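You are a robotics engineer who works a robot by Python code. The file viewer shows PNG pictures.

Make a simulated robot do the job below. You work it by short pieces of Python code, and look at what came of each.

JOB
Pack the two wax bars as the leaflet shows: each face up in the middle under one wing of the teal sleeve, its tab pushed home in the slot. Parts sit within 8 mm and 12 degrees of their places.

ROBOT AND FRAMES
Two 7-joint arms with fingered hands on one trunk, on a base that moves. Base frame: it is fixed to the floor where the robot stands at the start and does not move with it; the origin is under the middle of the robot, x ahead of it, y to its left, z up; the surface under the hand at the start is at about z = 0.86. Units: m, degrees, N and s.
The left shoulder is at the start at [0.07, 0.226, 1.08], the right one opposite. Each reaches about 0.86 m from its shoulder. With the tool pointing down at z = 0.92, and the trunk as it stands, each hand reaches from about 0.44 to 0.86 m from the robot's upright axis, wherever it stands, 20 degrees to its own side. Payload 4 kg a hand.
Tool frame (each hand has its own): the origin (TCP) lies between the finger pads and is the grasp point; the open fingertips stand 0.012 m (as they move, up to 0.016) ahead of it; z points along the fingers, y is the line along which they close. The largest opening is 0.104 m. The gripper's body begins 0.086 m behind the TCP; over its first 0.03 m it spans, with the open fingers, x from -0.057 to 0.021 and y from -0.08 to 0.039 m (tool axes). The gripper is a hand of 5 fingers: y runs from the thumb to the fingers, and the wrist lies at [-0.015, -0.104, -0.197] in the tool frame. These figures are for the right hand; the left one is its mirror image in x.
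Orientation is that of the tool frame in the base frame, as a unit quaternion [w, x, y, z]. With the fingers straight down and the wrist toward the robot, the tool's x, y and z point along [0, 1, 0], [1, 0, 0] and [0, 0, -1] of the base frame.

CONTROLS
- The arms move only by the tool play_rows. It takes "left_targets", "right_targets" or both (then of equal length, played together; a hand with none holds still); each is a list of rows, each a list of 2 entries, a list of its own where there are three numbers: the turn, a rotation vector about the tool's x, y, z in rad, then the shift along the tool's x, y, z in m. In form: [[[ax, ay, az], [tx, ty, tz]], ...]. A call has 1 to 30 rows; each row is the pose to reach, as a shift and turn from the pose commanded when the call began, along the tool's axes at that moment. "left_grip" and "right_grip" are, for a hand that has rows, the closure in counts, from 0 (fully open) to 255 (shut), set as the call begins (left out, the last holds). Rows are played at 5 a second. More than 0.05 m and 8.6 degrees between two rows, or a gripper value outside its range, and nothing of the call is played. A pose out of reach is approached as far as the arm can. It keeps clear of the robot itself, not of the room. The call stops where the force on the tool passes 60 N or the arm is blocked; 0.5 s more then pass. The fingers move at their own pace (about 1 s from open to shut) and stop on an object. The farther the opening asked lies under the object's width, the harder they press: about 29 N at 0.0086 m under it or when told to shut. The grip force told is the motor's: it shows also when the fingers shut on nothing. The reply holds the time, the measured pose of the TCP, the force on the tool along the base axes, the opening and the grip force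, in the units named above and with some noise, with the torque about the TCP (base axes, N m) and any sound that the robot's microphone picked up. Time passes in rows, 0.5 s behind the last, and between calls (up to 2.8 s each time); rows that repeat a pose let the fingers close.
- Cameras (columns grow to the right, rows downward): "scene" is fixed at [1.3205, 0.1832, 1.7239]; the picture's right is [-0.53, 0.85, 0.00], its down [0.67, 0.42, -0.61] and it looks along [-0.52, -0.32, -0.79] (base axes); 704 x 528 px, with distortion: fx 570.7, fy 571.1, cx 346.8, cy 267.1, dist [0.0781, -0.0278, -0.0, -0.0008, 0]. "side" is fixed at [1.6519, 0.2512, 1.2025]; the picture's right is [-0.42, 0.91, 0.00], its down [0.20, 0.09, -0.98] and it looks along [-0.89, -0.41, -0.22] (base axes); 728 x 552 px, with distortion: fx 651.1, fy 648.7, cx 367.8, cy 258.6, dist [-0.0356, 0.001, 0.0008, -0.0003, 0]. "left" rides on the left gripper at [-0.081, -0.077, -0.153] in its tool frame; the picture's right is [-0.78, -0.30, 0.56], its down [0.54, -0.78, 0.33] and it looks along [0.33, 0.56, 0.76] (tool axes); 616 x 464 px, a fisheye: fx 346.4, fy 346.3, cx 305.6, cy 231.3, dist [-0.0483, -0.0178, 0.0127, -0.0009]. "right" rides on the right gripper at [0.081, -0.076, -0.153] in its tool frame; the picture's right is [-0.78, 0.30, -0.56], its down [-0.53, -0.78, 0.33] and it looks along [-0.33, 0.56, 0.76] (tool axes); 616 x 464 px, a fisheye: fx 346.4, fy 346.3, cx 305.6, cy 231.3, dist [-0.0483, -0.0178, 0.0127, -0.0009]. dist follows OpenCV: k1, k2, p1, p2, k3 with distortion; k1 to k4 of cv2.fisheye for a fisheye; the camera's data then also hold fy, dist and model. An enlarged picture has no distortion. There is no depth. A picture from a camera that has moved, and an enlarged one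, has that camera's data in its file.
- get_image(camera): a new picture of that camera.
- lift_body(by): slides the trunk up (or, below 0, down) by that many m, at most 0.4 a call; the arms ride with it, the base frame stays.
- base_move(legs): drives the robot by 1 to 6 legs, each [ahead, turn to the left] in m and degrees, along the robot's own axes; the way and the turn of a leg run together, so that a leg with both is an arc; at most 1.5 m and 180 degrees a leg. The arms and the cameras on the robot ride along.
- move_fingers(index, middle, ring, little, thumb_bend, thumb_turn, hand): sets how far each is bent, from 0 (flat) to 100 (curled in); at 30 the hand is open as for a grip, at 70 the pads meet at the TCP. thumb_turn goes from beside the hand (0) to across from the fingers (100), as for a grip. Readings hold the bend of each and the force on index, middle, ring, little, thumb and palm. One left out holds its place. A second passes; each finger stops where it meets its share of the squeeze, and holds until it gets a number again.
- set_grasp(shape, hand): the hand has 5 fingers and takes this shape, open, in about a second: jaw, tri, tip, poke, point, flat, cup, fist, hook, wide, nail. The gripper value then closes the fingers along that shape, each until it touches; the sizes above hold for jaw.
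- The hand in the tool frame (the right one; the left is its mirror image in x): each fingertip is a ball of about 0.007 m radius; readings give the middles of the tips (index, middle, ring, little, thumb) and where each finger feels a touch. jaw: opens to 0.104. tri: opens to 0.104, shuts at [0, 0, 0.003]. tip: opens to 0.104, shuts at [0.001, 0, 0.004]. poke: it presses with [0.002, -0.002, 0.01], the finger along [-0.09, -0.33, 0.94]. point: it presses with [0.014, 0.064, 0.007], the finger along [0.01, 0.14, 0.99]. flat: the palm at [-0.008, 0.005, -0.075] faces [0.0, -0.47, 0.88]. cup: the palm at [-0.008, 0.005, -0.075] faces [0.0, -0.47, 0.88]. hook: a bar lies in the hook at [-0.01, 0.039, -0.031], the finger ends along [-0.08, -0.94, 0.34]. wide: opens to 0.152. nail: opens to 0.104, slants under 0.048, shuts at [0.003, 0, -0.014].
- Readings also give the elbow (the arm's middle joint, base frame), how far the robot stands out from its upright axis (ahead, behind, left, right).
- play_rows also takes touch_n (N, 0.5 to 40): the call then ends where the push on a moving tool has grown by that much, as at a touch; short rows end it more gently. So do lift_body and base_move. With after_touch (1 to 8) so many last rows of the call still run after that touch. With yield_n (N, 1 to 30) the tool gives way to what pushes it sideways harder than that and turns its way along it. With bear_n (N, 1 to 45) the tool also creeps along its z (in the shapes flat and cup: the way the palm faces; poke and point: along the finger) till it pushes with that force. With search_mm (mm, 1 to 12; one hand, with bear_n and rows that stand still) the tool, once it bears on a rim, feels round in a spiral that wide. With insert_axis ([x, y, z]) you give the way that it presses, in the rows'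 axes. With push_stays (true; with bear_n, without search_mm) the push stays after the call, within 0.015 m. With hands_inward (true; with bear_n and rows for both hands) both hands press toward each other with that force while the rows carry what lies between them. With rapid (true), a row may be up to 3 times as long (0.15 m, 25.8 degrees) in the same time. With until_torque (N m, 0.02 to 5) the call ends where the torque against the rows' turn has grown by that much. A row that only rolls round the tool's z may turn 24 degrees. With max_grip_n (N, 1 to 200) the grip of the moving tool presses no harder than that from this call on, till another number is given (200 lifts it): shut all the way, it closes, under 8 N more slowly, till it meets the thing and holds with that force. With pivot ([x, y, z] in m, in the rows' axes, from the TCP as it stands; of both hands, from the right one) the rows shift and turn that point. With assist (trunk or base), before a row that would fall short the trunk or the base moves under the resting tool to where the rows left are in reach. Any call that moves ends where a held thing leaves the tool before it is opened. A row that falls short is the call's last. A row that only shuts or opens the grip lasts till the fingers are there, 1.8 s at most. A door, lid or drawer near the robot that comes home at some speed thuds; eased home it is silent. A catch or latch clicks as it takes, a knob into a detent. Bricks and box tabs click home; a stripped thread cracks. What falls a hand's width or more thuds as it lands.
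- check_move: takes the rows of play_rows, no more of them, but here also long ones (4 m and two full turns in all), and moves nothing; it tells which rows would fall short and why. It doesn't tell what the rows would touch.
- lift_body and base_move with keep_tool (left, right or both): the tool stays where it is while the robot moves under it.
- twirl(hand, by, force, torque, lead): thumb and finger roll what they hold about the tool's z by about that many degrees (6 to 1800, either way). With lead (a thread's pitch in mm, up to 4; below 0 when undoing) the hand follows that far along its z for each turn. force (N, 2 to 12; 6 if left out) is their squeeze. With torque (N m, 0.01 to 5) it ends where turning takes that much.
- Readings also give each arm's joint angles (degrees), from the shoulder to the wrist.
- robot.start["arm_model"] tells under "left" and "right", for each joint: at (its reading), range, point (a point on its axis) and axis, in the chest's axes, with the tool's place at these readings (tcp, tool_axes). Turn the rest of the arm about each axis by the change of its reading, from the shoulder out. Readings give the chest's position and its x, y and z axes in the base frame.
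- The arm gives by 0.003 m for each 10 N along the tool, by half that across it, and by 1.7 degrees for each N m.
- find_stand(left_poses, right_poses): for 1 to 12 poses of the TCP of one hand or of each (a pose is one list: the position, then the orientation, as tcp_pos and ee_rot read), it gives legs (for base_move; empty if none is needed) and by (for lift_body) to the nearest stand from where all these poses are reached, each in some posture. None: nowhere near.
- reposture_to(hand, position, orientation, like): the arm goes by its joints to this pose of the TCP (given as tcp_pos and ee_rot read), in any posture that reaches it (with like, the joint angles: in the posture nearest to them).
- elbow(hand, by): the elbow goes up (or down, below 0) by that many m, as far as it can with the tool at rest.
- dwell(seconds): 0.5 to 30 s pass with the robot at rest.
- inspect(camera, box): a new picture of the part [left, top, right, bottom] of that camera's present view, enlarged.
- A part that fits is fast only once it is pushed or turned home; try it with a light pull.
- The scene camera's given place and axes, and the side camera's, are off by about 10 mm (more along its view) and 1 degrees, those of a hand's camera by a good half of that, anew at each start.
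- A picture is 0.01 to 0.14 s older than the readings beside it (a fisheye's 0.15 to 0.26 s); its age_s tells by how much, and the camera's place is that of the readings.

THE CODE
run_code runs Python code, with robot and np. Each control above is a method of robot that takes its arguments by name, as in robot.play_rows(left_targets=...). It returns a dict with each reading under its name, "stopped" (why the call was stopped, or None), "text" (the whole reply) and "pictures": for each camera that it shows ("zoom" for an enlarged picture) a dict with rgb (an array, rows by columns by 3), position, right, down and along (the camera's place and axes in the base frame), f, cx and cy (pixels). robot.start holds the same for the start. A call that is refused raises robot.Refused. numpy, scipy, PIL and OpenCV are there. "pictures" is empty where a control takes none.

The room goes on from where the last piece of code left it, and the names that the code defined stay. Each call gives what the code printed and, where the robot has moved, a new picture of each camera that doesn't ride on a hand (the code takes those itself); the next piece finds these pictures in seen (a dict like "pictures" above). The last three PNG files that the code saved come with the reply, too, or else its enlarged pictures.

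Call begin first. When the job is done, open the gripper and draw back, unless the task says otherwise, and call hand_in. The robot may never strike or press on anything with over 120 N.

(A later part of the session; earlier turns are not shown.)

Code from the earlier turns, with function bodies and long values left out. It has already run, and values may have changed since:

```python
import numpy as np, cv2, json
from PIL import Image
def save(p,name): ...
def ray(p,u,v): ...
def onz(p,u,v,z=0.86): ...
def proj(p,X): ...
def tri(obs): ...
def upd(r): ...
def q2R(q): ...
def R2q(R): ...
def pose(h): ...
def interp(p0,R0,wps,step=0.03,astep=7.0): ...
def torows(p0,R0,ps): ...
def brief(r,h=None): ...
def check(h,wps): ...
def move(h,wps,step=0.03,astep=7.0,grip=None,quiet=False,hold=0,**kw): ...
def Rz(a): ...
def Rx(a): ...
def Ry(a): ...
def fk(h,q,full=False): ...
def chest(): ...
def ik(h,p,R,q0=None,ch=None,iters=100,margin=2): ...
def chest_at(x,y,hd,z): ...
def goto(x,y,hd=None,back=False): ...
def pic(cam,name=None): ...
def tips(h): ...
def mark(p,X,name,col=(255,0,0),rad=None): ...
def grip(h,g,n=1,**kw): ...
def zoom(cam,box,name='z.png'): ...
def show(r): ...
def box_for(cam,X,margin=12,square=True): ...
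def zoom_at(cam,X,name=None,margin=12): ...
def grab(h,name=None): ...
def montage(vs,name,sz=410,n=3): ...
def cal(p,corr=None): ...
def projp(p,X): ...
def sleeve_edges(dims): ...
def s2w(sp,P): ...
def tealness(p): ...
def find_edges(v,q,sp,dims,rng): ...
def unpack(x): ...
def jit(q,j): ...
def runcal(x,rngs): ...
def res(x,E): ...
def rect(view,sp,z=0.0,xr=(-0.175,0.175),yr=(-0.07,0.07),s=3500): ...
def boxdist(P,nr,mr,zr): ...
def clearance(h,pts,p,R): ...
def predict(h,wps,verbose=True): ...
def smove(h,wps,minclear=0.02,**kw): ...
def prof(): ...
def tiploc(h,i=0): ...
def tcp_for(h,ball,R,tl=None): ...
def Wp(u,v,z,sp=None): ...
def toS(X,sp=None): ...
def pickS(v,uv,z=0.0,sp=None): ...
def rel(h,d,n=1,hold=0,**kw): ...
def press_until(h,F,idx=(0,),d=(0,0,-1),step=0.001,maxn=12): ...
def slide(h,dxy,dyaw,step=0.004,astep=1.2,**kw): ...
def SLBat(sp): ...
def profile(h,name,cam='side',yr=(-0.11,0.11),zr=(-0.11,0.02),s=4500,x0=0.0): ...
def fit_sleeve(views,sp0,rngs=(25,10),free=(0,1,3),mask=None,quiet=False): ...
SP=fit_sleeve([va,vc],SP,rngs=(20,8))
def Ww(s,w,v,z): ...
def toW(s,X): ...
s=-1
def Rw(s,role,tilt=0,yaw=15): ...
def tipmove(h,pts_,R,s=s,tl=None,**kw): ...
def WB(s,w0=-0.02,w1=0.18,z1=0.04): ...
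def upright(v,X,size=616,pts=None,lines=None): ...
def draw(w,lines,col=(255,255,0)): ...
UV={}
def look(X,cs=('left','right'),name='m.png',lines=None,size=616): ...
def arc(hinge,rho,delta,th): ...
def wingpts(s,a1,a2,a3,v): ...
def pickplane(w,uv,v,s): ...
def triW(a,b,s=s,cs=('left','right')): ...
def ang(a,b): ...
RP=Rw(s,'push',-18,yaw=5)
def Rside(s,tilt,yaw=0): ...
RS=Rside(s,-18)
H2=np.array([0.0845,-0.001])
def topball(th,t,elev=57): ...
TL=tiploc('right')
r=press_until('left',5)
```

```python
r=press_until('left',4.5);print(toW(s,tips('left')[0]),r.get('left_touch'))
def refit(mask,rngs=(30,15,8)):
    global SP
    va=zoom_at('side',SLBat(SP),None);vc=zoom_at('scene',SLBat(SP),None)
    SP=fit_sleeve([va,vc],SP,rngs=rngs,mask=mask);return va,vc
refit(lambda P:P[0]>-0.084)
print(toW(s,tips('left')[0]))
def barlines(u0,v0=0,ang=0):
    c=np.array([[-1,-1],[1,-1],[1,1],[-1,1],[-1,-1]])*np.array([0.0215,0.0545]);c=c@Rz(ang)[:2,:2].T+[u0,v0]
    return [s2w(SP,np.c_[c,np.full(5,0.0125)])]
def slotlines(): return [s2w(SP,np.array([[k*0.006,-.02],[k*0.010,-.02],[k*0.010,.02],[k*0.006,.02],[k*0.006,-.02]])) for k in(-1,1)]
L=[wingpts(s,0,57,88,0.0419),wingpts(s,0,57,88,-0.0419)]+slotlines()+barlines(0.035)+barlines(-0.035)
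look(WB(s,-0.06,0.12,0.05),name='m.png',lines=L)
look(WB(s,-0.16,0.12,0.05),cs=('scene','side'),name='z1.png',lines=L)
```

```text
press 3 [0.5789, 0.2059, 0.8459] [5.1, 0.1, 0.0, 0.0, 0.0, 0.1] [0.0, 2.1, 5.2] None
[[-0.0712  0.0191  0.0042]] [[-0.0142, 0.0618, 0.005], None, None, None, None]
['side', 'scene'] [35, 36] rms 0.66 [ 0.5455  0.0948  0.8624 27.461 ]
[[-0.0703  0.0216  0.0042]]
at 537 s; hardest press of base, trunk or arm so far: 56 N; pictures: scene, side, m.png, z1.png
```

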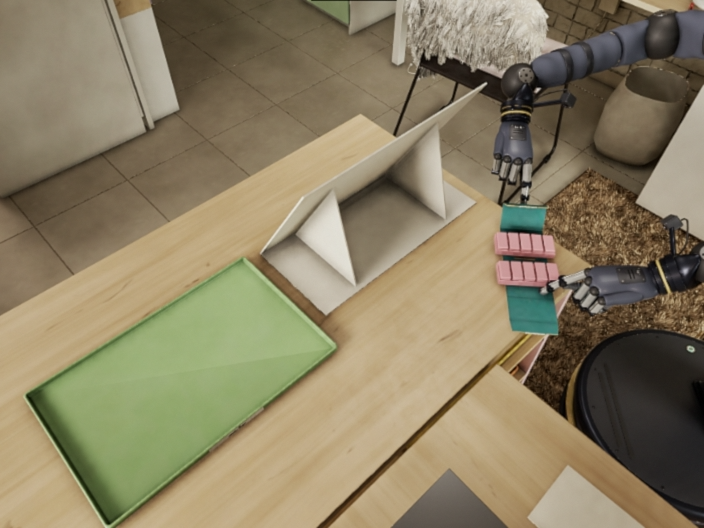

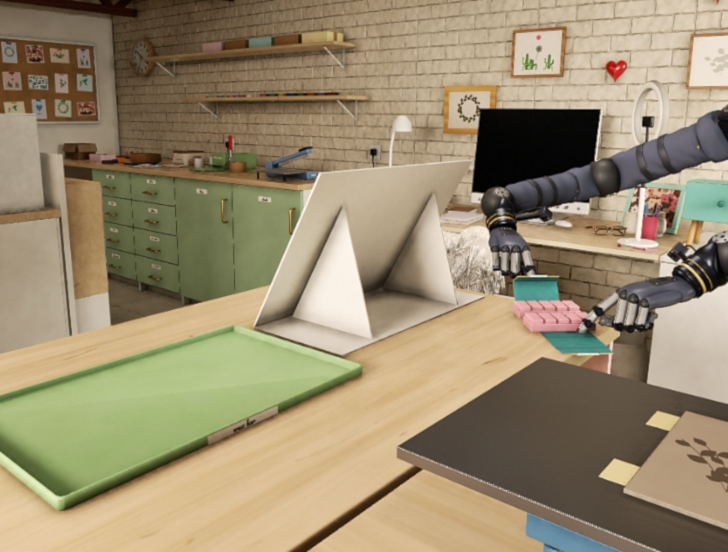

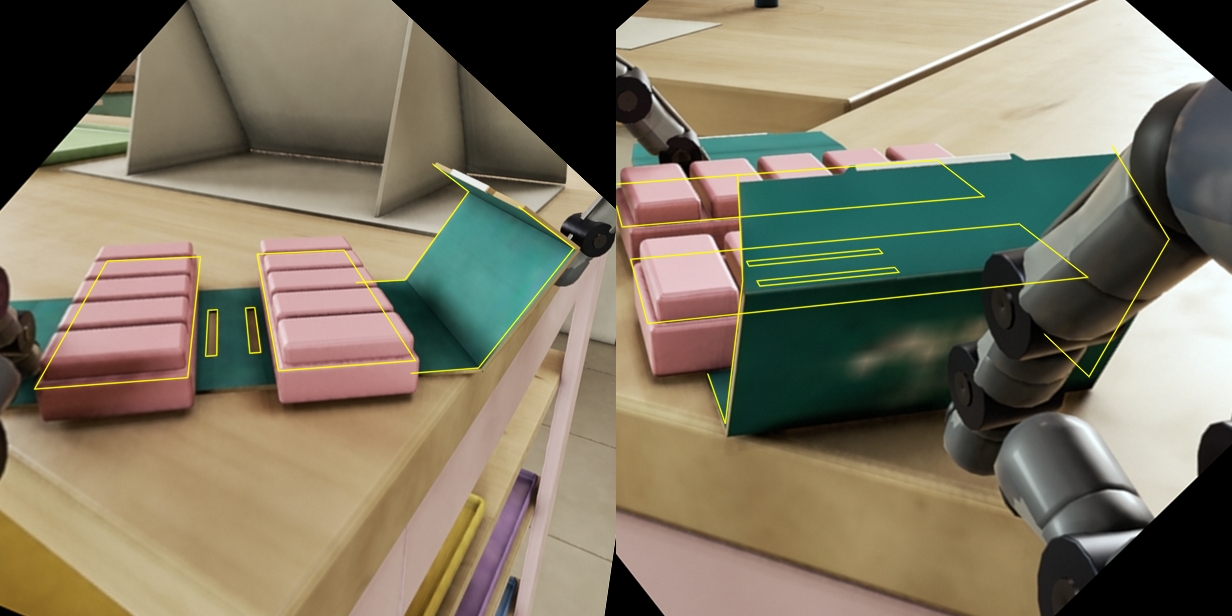

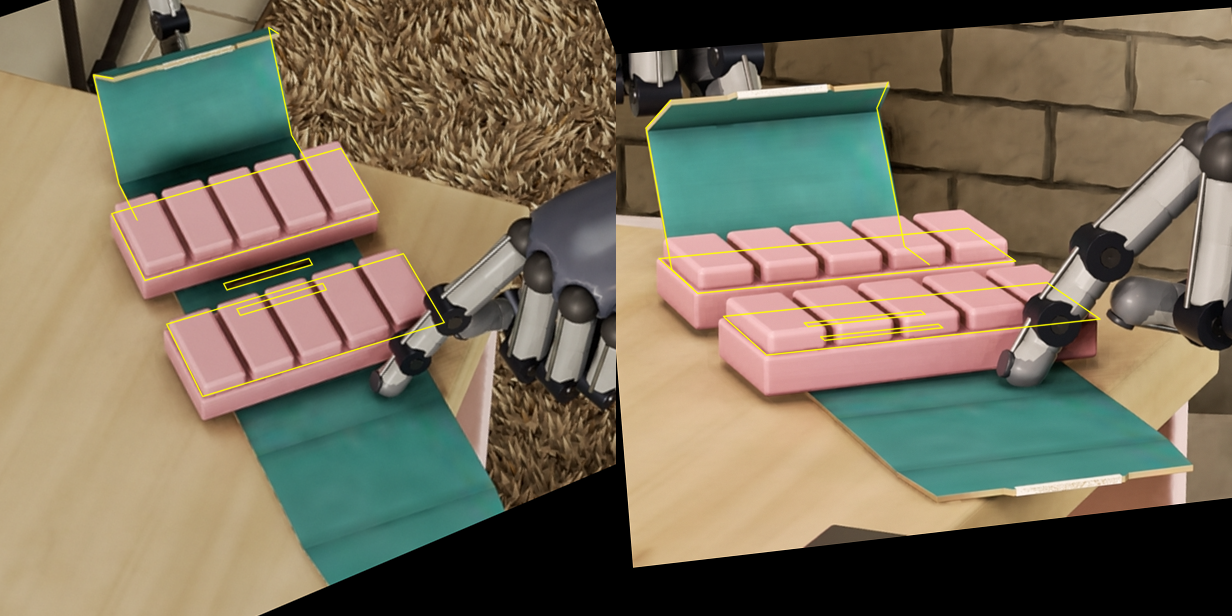

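```python
def wball(a1,a2,r=0.038,v=0.0,tilt=-18,extra=0):
    t1=np.radians(a1);t=np.radians(a1+a2)
    sup=max(0.0064,0.0088*np.cos(np.radians(a1+a2-90-(36.6+tilt))))
    b=np.array([0.060,0])+0.0245*np.array([np.cos(t1),np.sin(t1)])+r*np.array([np.cos(t),np.sin(t)])+(0.002+sup+extra)*np.array([np.sin(t),-np.cos(t)])
    return (b[0],v,b[1])
RP=Rw(s,'push',-18,yaw=14)
TL=tiploc('right')
predict('right',[(tcp_for('right',Ww(s,*wball(a,87)),RP),RP) for a in(30,60,90)])
r=tipmove('right',[wball(0,57,extra=0.008),wball(0,57,extra=0.002)],RP,tl=TL,step=0.004,astep=3)
r=tipmove('right',[wball(8,64),wball(16,72),wball(24,80),wball(32,86),wball(42,87),wball(52,87)],RP,tl=TL,step=0.003,hold=3);print(r.get('right_mean force'),r.get('right_touch',[0])[0],r['left_finger forces'][0])
look(WB(s,-0.03,0.10,0.06),lines=[wingpts(s,52,87,88,0.0419)]+slotlines())
```

```text
right pred elbow [0.027 0.108 1.061] q [ 57.  45. -70.  92. 105. -42. -48.] err 0.0000 {'press': 0.7, 'bed': 0.558, 'stand': 0.062, 'rib': 0.076}
right tip [ 0.1137 -0.0006  0.0262] F [-0.8, -0.6, 0.1] ff [0.0, 0.1, 0.0, 0.1, 0.0, 0.1]  []
right tip [ 0.0531 -0.0026  0.0504] F [0.0, 0.1, 0.8] ff [0.3, 0.1, 0.0, 0.1, 0.0, 0.0]  []
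[0.01, -0.17, -0.01] [0.0127, 0.0589, 0.0053] 4.5
at 545 s; hardest press of base, trunk or arm so far: 56 N; pictures: scene, side, m.png
```

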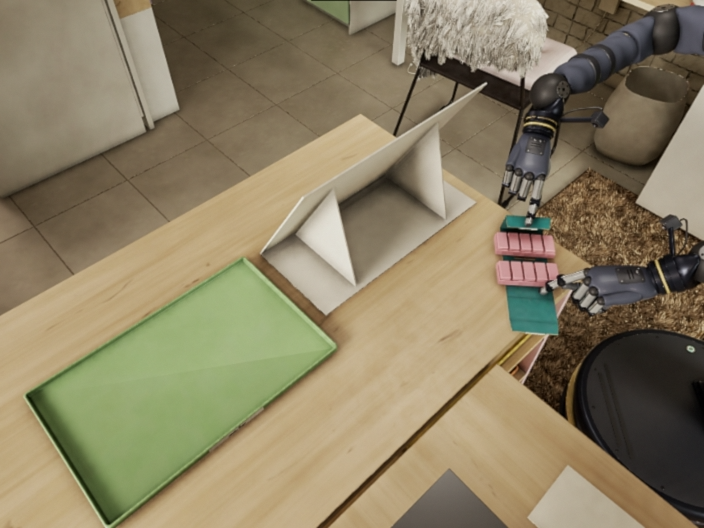

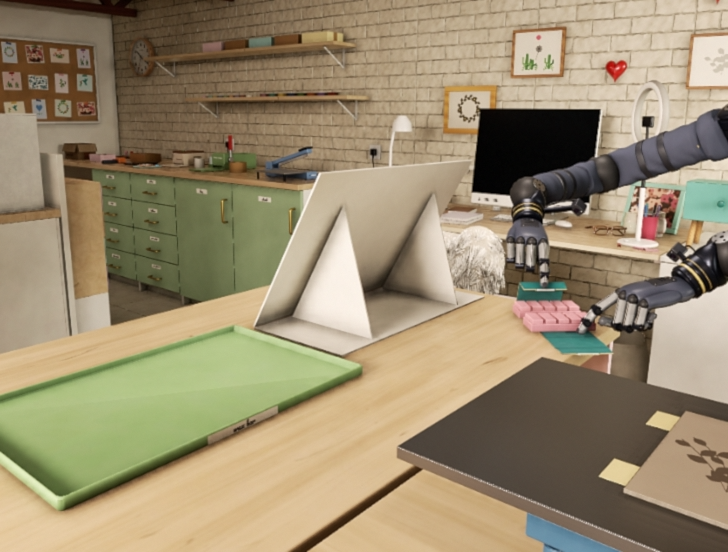

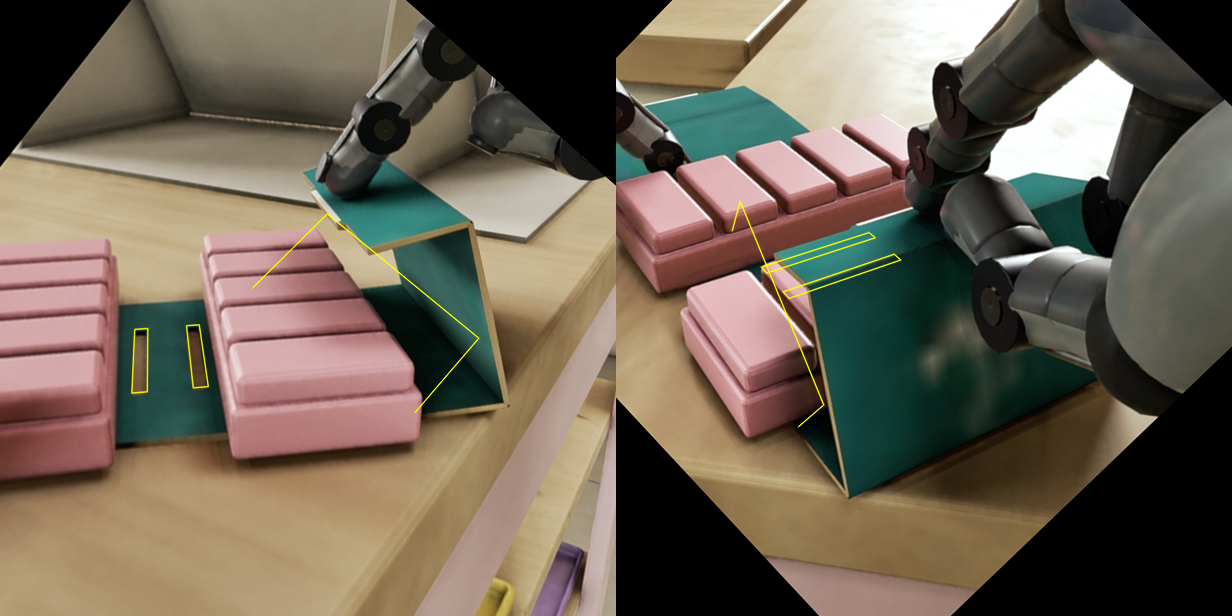

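```python
A_=pickplane(UV['left'],(507,404),0.0419,s);B_=pickplane(UV['left'],(470,223),0.0419,s);C_=pickplane(UV['left'],(370,251),0.0388,s);print(A_,B_,C_,ang(A_,B_),ang(B_,C_))
r=tipmove('right',[(0.054,0,0.062),(0.065,0,0.078),(0.11,0,0.075),(0.13,0.0,0.04)],RP,tl=TL,step=0.004,hold=2)
look(WB(s,0.0,0.12,0.06),lines=[wingpts(s,0,80,90,0.0419)]+slotlines())
```

```text
[ 0.0847  0.0419 -0.0002] [0.0703 0.0419 0.0488] [0.0477 0.0388 0.0423] 106.3 -163.9
right tip [ 0.1315 -0.001   0.0427] F [-0.1, -0.4, 0.1] ff [0.1, 0.0, 0.0, 0.0, 0.1, 0.0]  []
at 553 s; hardest press of base, trunk or arm so far: 56 N; pictures: scene, side, m.png
```

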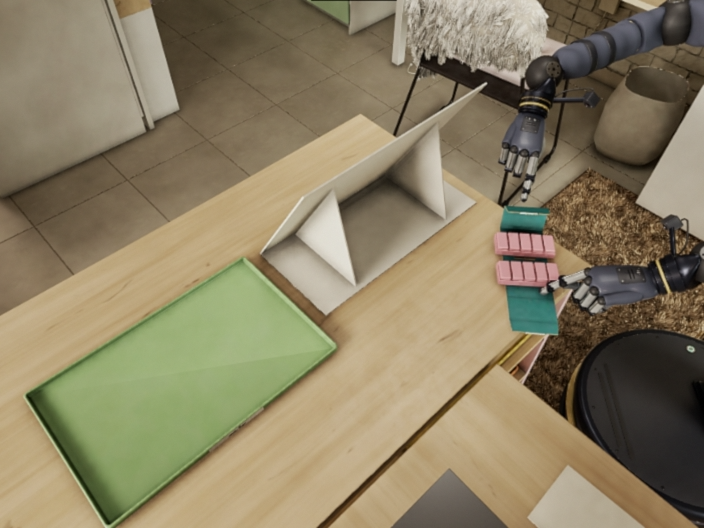

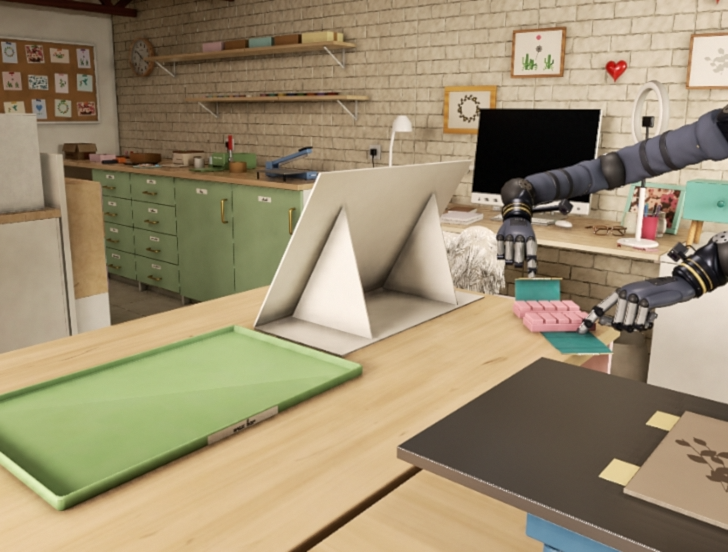

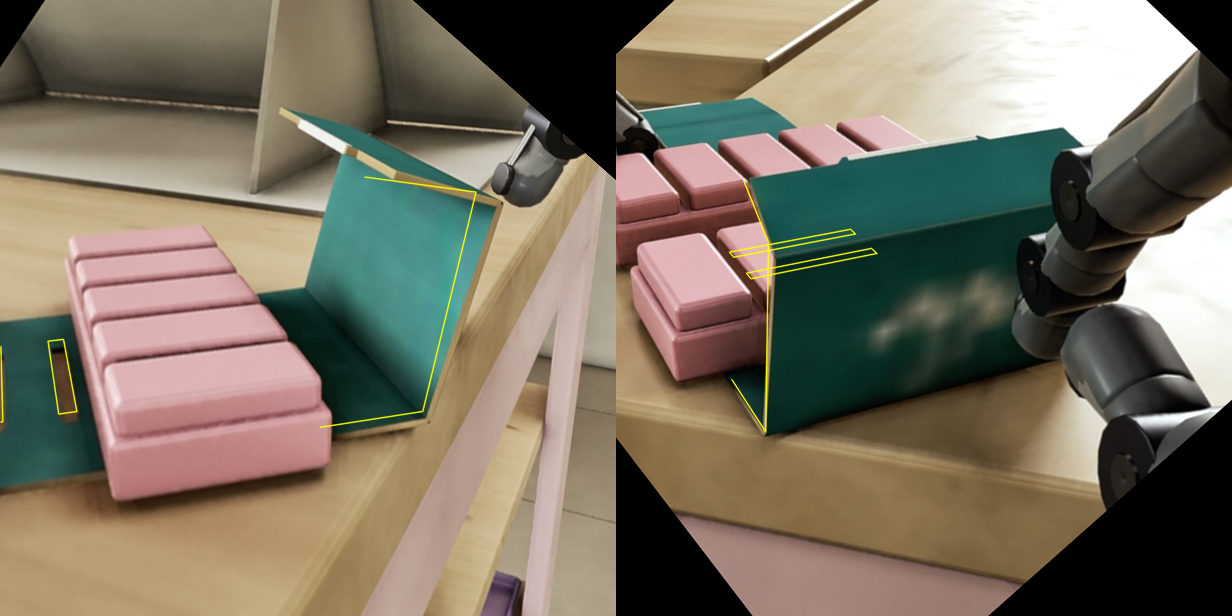

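```python
r=rel('left',(0,0,0.008),n=8);print(r['left_finger forces'],r['stopped'])
r=rel('left',(0,0,0.04),n=5)
RS0=Rside(s,0)
r=upd(robot.dwell(seconds=0.5));print(r['left_fingertips'][0])
r=tipmove('left',[(-0.029,0.0215,0.05)],RS0,step=0.008,astep=4)
refit(lambda P:P[0]>-0.084)
r=tipmove('left',[(-0.029,0.0215,0.031)],RS0,step=0.004,hold=1)
r=press_until('left',7,maxn=16);print(toW(s,tips('left')[0]),r.get('left_touch'))
refit(lambda P:P[0]>-0.084,rngs=(12,8))
L=[wingpts(s,0,75,88,0.0419)]+slotlines()+barlines(0.035)+barlines(-0.035)
look(WB(s,-0.06,0.12,0.05),name='m.png',lines=L,cs=('left','scene'))
```

```text
[0.0, 0.0, 0.0, 0.0, 0.2, 0.0] None
[-0.0133, 0.0625, 0.0001]
left tip [-0.0294  0.0213  0.0503] F [-0.7, 0.8, 0.3] ff [0.0, 0.1, 0.0, 0.0, 0.0, 0.0]  []
['side', 'scene'] [37, 36] rms 0.49 [ 0.5462  0.0964  0.8624 30.3772]
left tip [-0.0279  0.0215  0.0295] F [0.5, 0.5, 0.7] ff [0.0, 0.0, 0.0, 0.0, 0.0, 0.0]  []
press 12 [0.5441, 0.1902, 0.8843] [7.4, 0.0, 0.0, 0.2, 0.1, 0.0] [0.6, 1.9, 7.0] None
[[-0.0284  0.0208  0.0229]] [[-0.0158, 0.0665, 0.0041], None, None, None, None]
['side', 'scene'] [36, 35] rms 0.45 [ 0.5461  0.0963  0.8624 30.366 ]
at 566 s; hardest press of base, trunk or arm so far: 56 N; pictures: scene, side, m.png
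```

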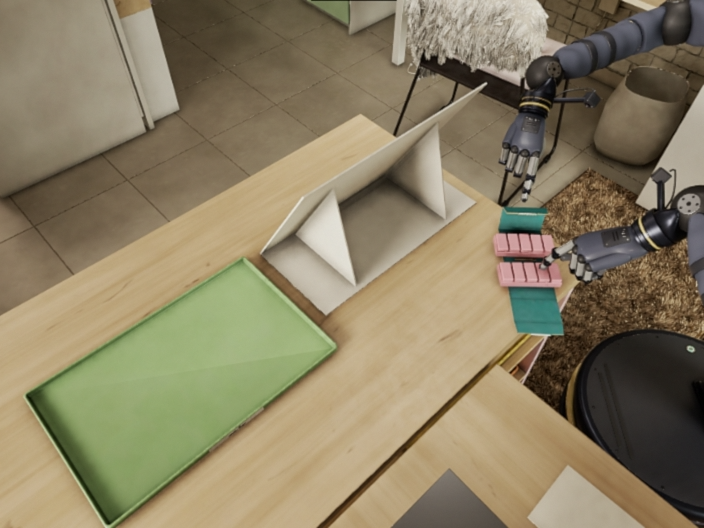

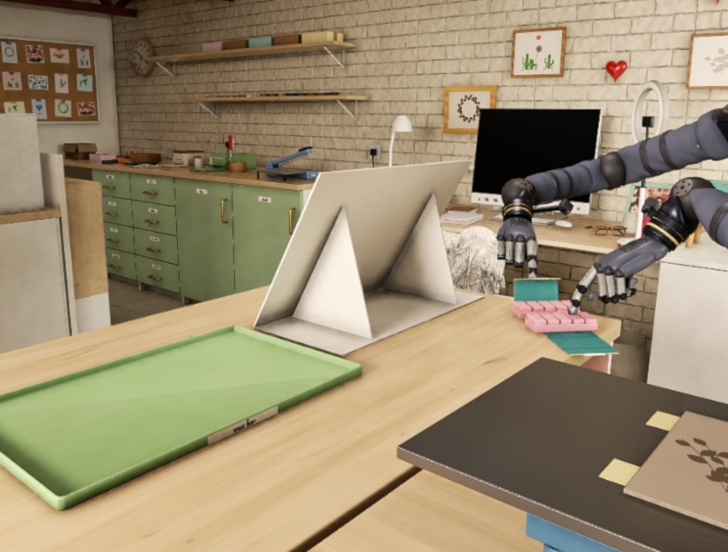

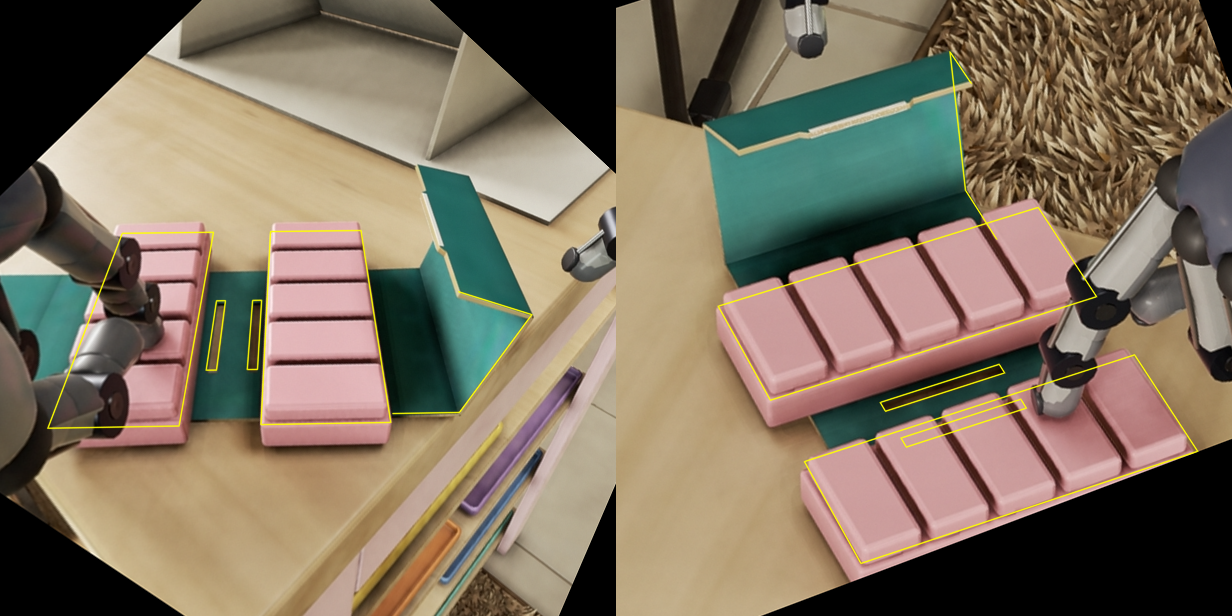

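```python
H1=np.array([0.060,0.0])
def rot2(a): t=np.radians(a);return np.array([[np.cos(t),-np.sin(t)],[np.sin(t),np.cos(t)]])
def cball(a1,pre=0.0,C0=(0.0275,0.004),v=0.015):
    b=H1+rot2(a1)@(np.array(C0)-[pre,0])+np.array([0.0083,0.0028]);return (b[0],v,b[1])
RP=Rw(s,'push',-18,yaw=8);TL=tiploc('right')
r=tipmove('right',[(0.125,0.015,0.015),cball(0,-0.006)],RP,tl=TL,step=0.004,hold=2)
for a1,pre in((0,-0.001),(2,0.001),(6,0.002),(12,0.002),(18,0.002),(24,0.002)):
    r=tipmove('right',[cball(a1,pre)],RP,tl=TL,step=0.001,hold=2);print('   ',a1,r.get('right_mean force'),r.get('right_touch',[0])[0],r['left_finger forces'][0])
    if np.linalg.norm(r['right_mean force'])>6: break
look(WB(s,0.0,0.12,0.06),lines=[wingpts(s,a1,75,88,0.0419)]+slotlines())
```

```text
right tip [0.1024 0.0166 0.0059] F [0.0, -0.8, -0.2] ff [0.0, 0.1, 0.1, 0.0, 0.0, 0.1]  []
right tip [0.0955 0.0149 0.0058] F [-0.3, 0.1, 0.1] ff [0.1, 0.0, 0.0, 0.1, 0.0, 0.0]  []
    0 [0.22, -0.29, -0.28] 0 6.9
right tip [0.0957 0.0147 0.0078] F [-0.2, 0.2, -0.9] ff [0.1, 0.0, 0.0, 0.1, 0.0, 0.0]  []
    2 [0.03, -0.37, 0.32] 0 6.9
right tip [0.0961 0.0147 0.0085] F [-0.9, 0.3, -0.5] ff [0.4, 0.0, 0.0, 0.0, 0.0, 0.0]  []
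    6 [-0.1, -0.18, -0.01] [0.0142, 0.0688, 0.0005] 6.0
right tip [0.0916 0.0149 0.0119] F [-2.6, -1.1, 0.0] ff [2.0, 0.0, 0.0, 0.0, 0.0, 0.1]  []
    12 [-1.51, -0.55, -0.07] [0.0191, 0.0673, 0.0056] 6.9
right tip [0.0921 0.0137 0.0128] F [-2.1, -1.8, -0.5] ff [2.0, 0.0, 0.2, 0.1, 0.0, 0.1]  []
    18 [-1.55, -1.03, -0.41] [0.0171, 0.0699, 0.0043] 6.7
right tip [0.091  0.0136 0.0162] F [-2.0, -0.1, -0.7] ff [1.7, 0.1, 0.0, 0.0, 0.0, 0.0]  []
    24 [-1.51, -1.24, -0.04] [0.0197, 0.0679, 0.0046] 6.0
at 578 s; hardest press of base, trunk or arm so far: 56 N; pictures: scene, side, m.png
```

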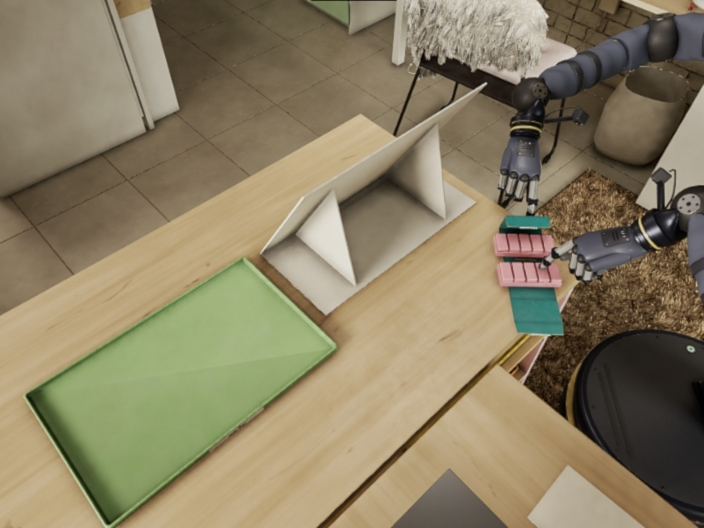

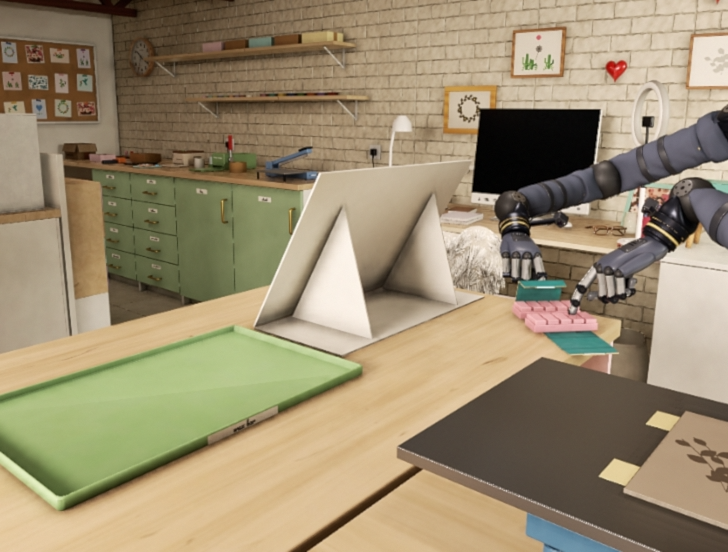

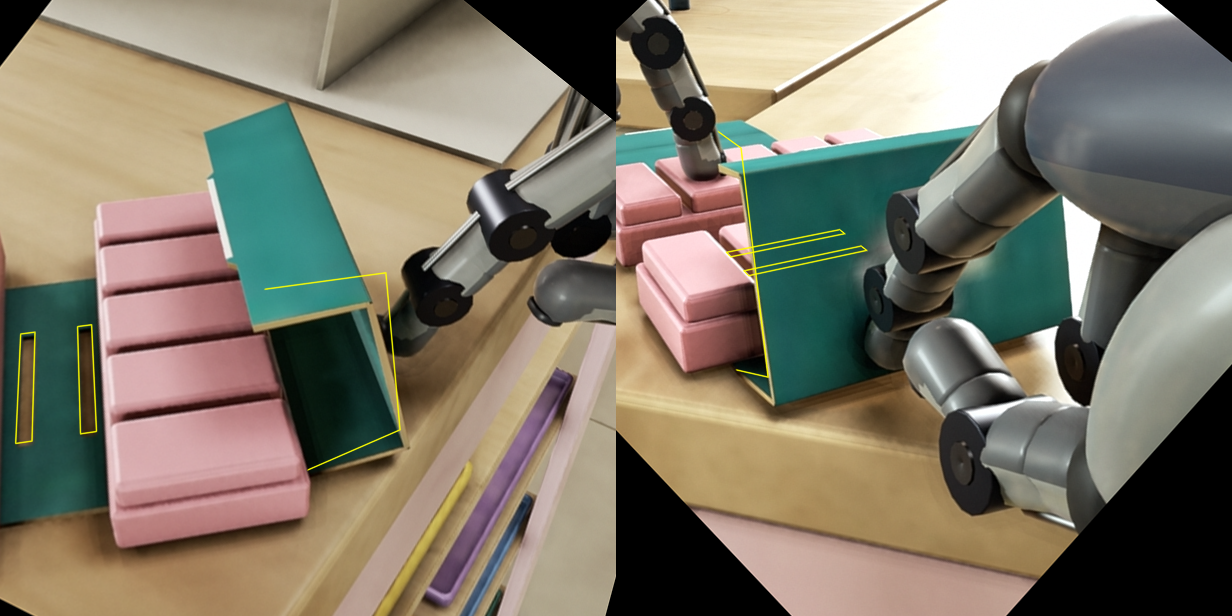

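```python
for seg in ([(20,0.008),(27,0.0085),(34,0.009)],[(41,0.009),(48,0.0095),(55,0.0095)]):
    r=tipmove('right',[wball(a,91,r_,v=0.014,extra=-0.001) for a,r_ in seg],RP,tl=TL,step=0.0015,hold=2);print('   ',r.get('right_mean force'),r.get('right_touch',[0])[0],r['left_finger forces'][0])
    if np.linalg.norm(r['right_mean force'])>6: break
look(WB(s,-0.01,0.10,0.06),lines=[wingpts(s,seg[-1][0],91,88,0.0419)]+slotlines())
```

```text
right tip [0.0829 0.0147 0.0256] F [-0.8, -0.7, 0.0] ff [1.1, 0.1, 0.1, 0.0, 0.0, 0.0]  []
    [-0.65, -0.4, 0.27] [0.0198, 0.069, 0.0051] 6.3
right tip [0.0686 0.0134 0.0341] F [-1.1, -0.6, 0.6] ff [0.7, 0.0, 0.1, 0.0, 0.0, 0.0]  []
    [-0.71, -0.68, 0.52] [0.0196, 0.0698, 0.0043] 6.4
at 583 s; hardest press of base, trunk or arm so far: 56 N; pictures: scene, side, m.png
```

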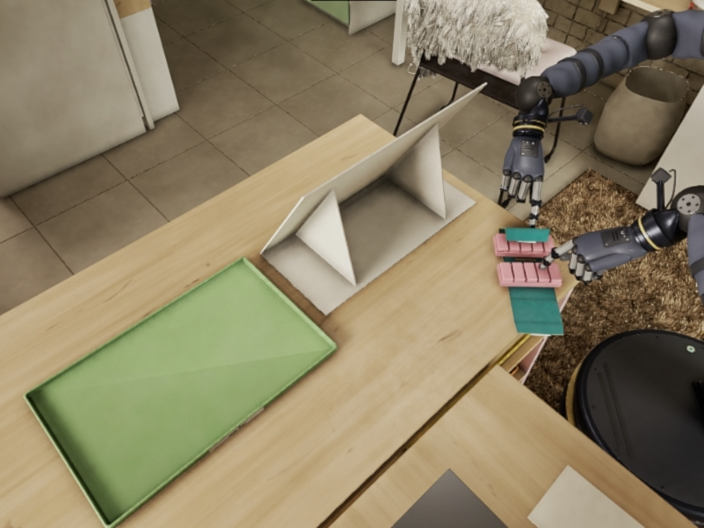

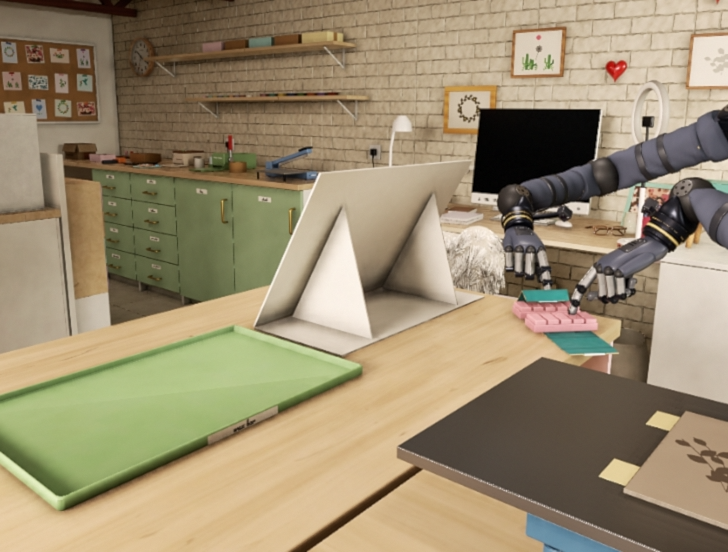

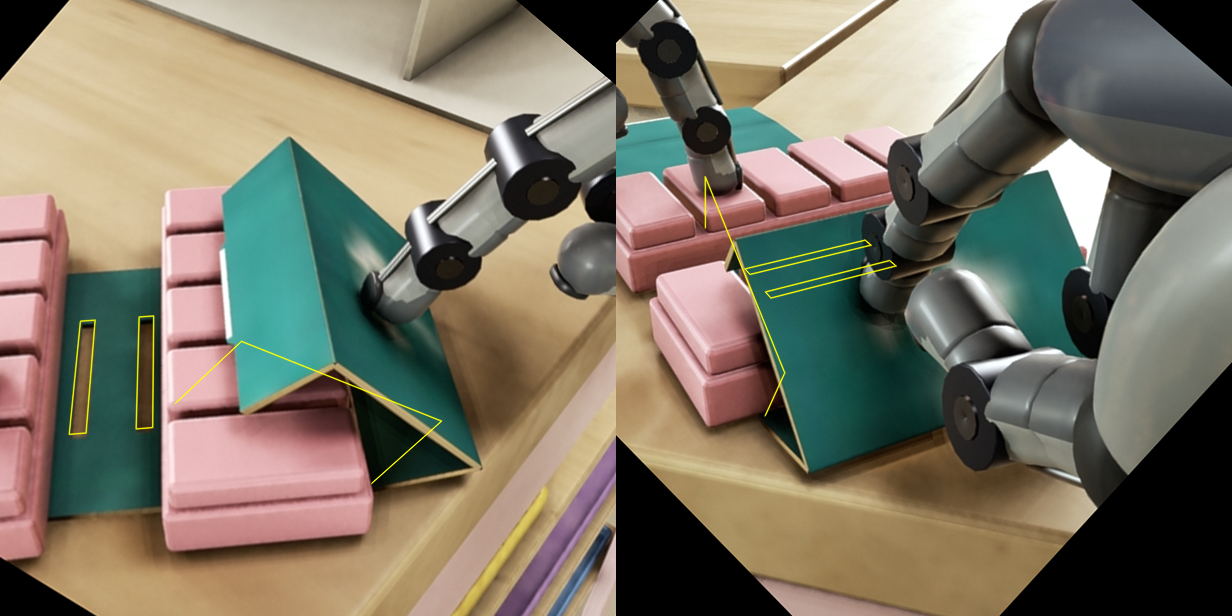

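```python
A_=pickplane(UV['left'],(477,467),0.0419,s);B_=pickplane(UV['left'],(335,368),0.0419,s);C_=pickplane(UV['left'],(244,412),0.0388,s);print(A_,B_,C_,ang([0.06,0,0],A_),ang(A_,B_),ang(B_,C_))
r=tipmove('right',[(0.085,0.014,0.043),(0.11,0.014,0.045),(0.14,0.02,0.04)],RP,tl=TL,step=0.004,hold=2)
look(WB(s,0.0,0.12,0.06),lines=[wingpts(s,8,85,88,0.0419)]+slotlines())
r=rel('left',(0,0,0.010),n=10);print(r['left_finger forces'],r['stopped'])
r=rel('left',(0,0,0.02),n=4)
RSg=Rside(s,-10)
r=tipmove('left',[(0.0,0.028,0.05)],RSg,step=0.008,astep=4)
refit(lambda P:P[0]>-0.06)
r=tipmove('left',[(0.0,0.028,0.04),(0.0,0.028,0.011)],RSg,step=0.004,hold=1)
look(WB(s,-0.06,0.12,0.05),name='z1.png',lines=slotlines()+barlines(0.035)+barlines(-0.035),cs=('left','scene'))
```

```text
[0.0845 0.0419 0.0025] [0.0503 0.0419 0.0391] [0.0318 0.0388 0.0245] 5.9 133.1 -141.6
right tip [0.1404 0.02   0.0378] F [-0.9, 0.2, 0.6] ff [0.1, 0.1, 0.0, 0.0, 0.0, 0.0]  []
[0.0, 0.0, 0.1, 0.0, 0.0, 0.1] None
left tip [0.0007 0.0273 0.0502] F [-0.3, 0.4, -0.3] ff [0.0, 0.0, 0.1, 0.0, 0.1, 0.0]  []
['side', 'scene'] [37, 34] rms 0.35 [ 0.5463  0.0959  0.8624 30.5754]
left tip [0.001  0.0287 0.0103] F [0.6, 0.8, 0.9] ff [0.0, 0.0, 0.0, 0.0, 0.0, 0.1]  []
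at 595 s; hardest press of base, trunk or arm so far: 56 N; pictures: scene, side, m.png, z1.png
```

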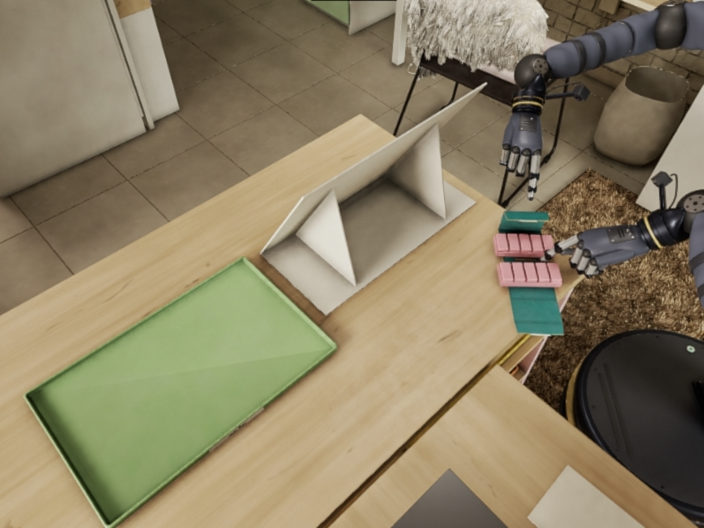

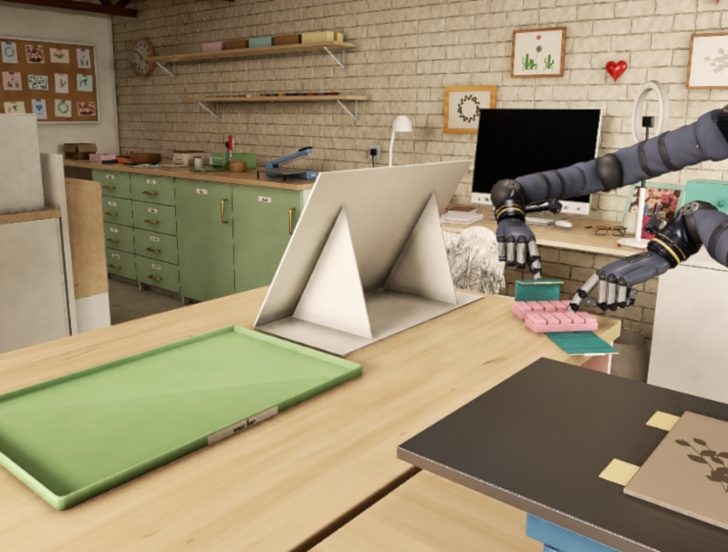

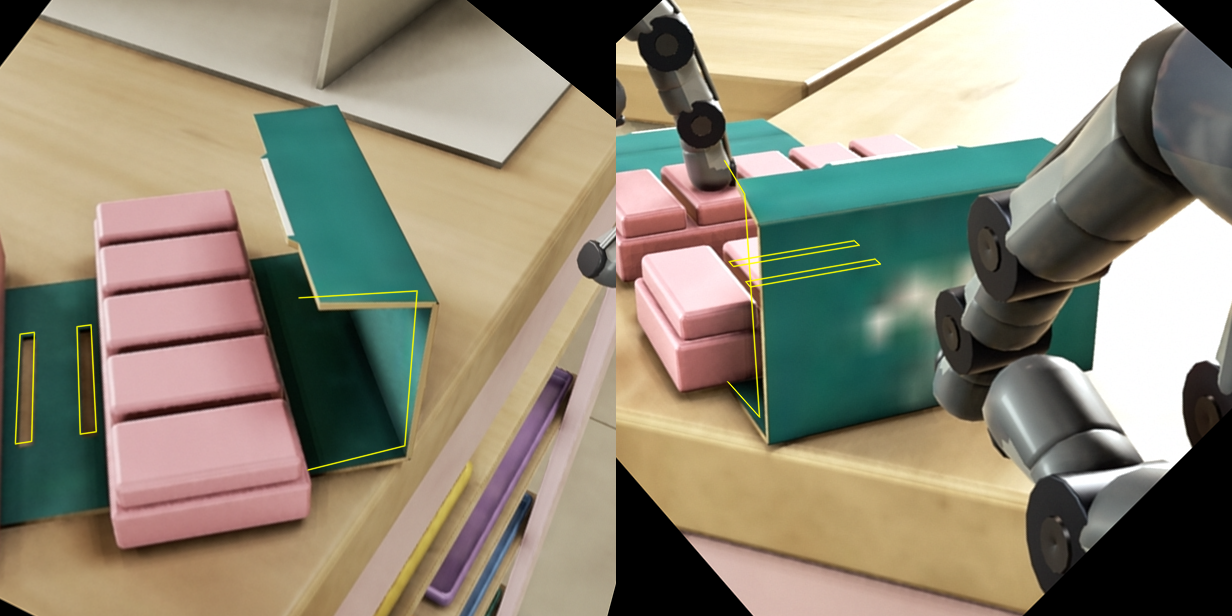

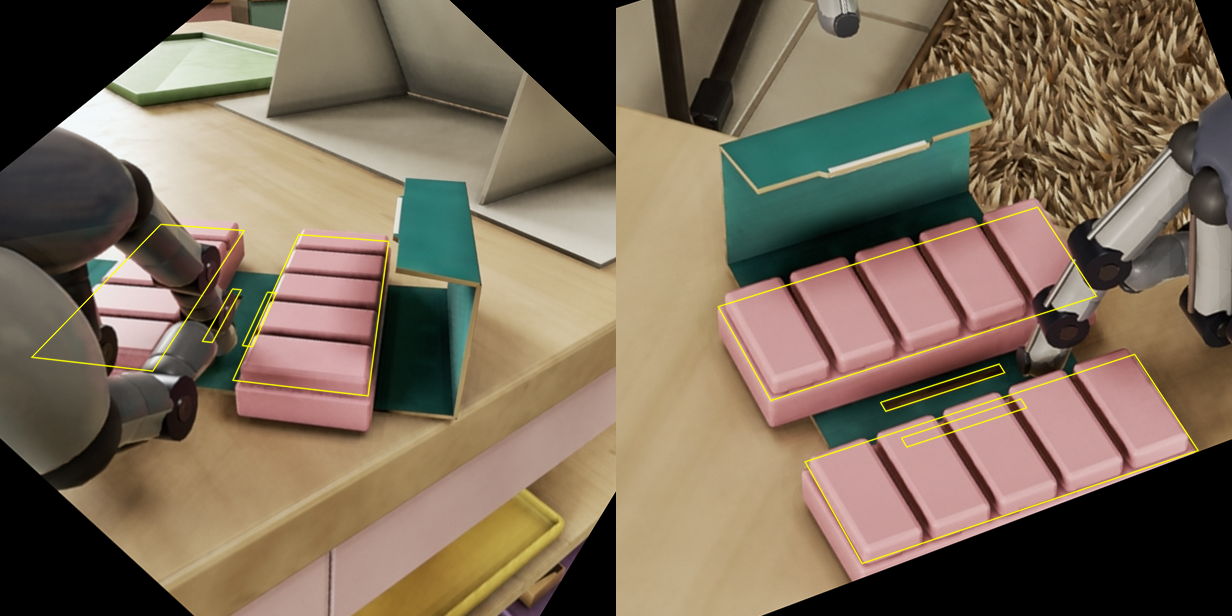

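```python
look(Ww(-1,0.06,0.0,0.01),cs=('left','right'),name='m.png')
look(Ww(-1,0.03,0.0,0.01),cs=('scene','side'),name='m2.png')
r=robot.get_image(camera='scene'); Image.fromarray(r['pictures']['scene']['rgb']).save('sc.png')
print(toW(-1,tips('left')[0]), toW(-1,tips('right')[0]))
```

```text
code86:4: RuntimeWarning: divide by zero encountered in scalar divide
  w=dict(position=q['position'],along=al,right=ri,down=dn,f=1.0,cx=0,cy=0);uv=projp(w,X);lo,hi=uv.min(0),uv.max(0);f=size/(hi-lo).max();m=(lo+hi)/2
code86:7: RuntimeWarning: invalid value encountered in divide
  D=al+np.outer((G[:,0]-w['cx'])/f,ri)+np.outer((G[:,1]-w['cy'])/f,dn)
[[0.001  0.0287 0.0103]] [[0.1408 0.0209 0.0388]]
at 595 s; hardest press of base, trunk or arm so far: 56 N; pictures: m.png, m2.png, sc.png
```

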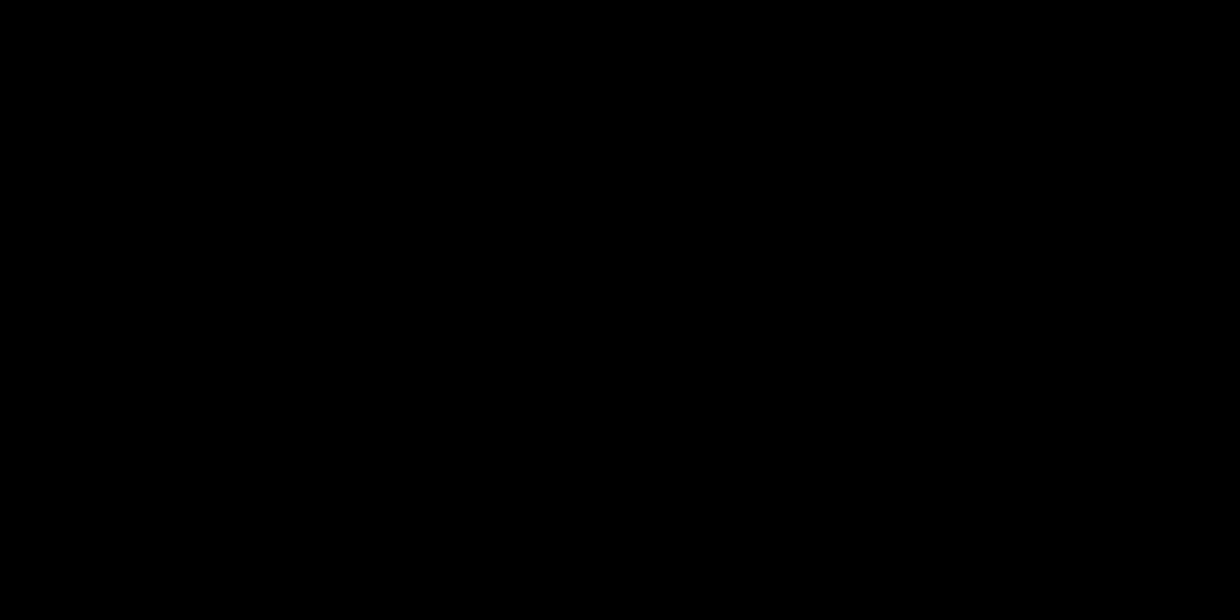

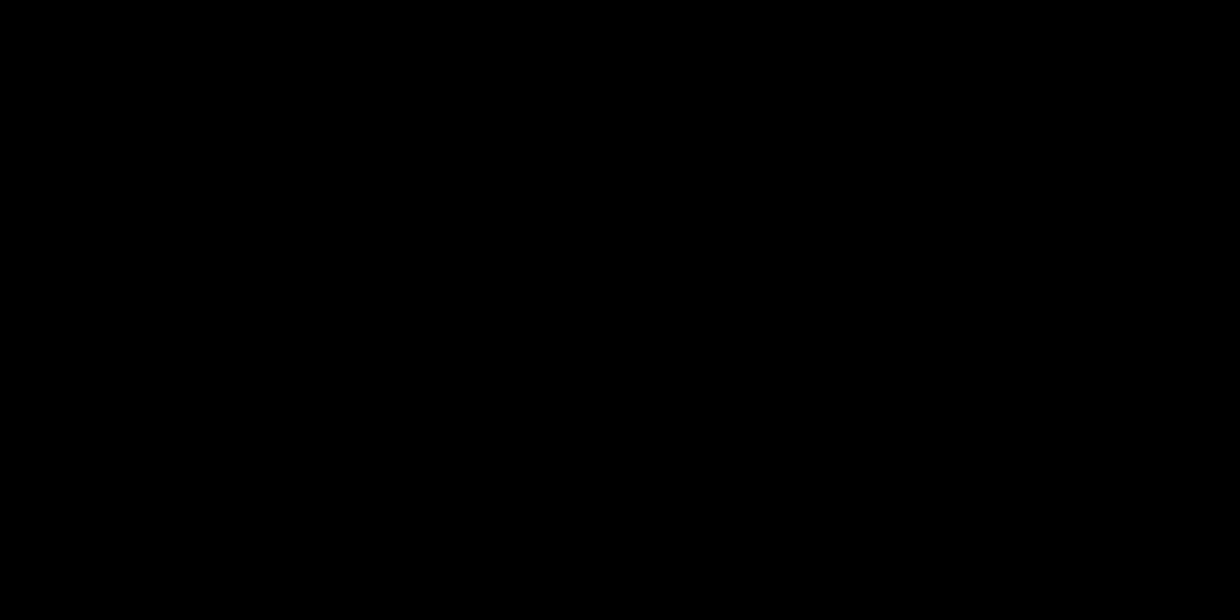

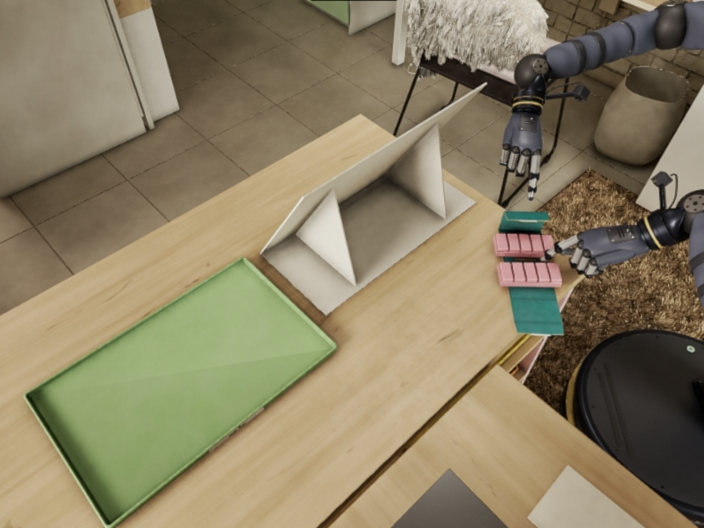

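```python
look(WB(-1,-0.02,0.15,0.07),cs=('left','right'),name='m.png')
look(WB(-1,-0.17,0.15,0.07),cs=('scene','side'),name='m2.png')
```

```text
at 595 s; hardest press of base, trunk or arm so far: 56 N; pictures: m.png, m2.png
```

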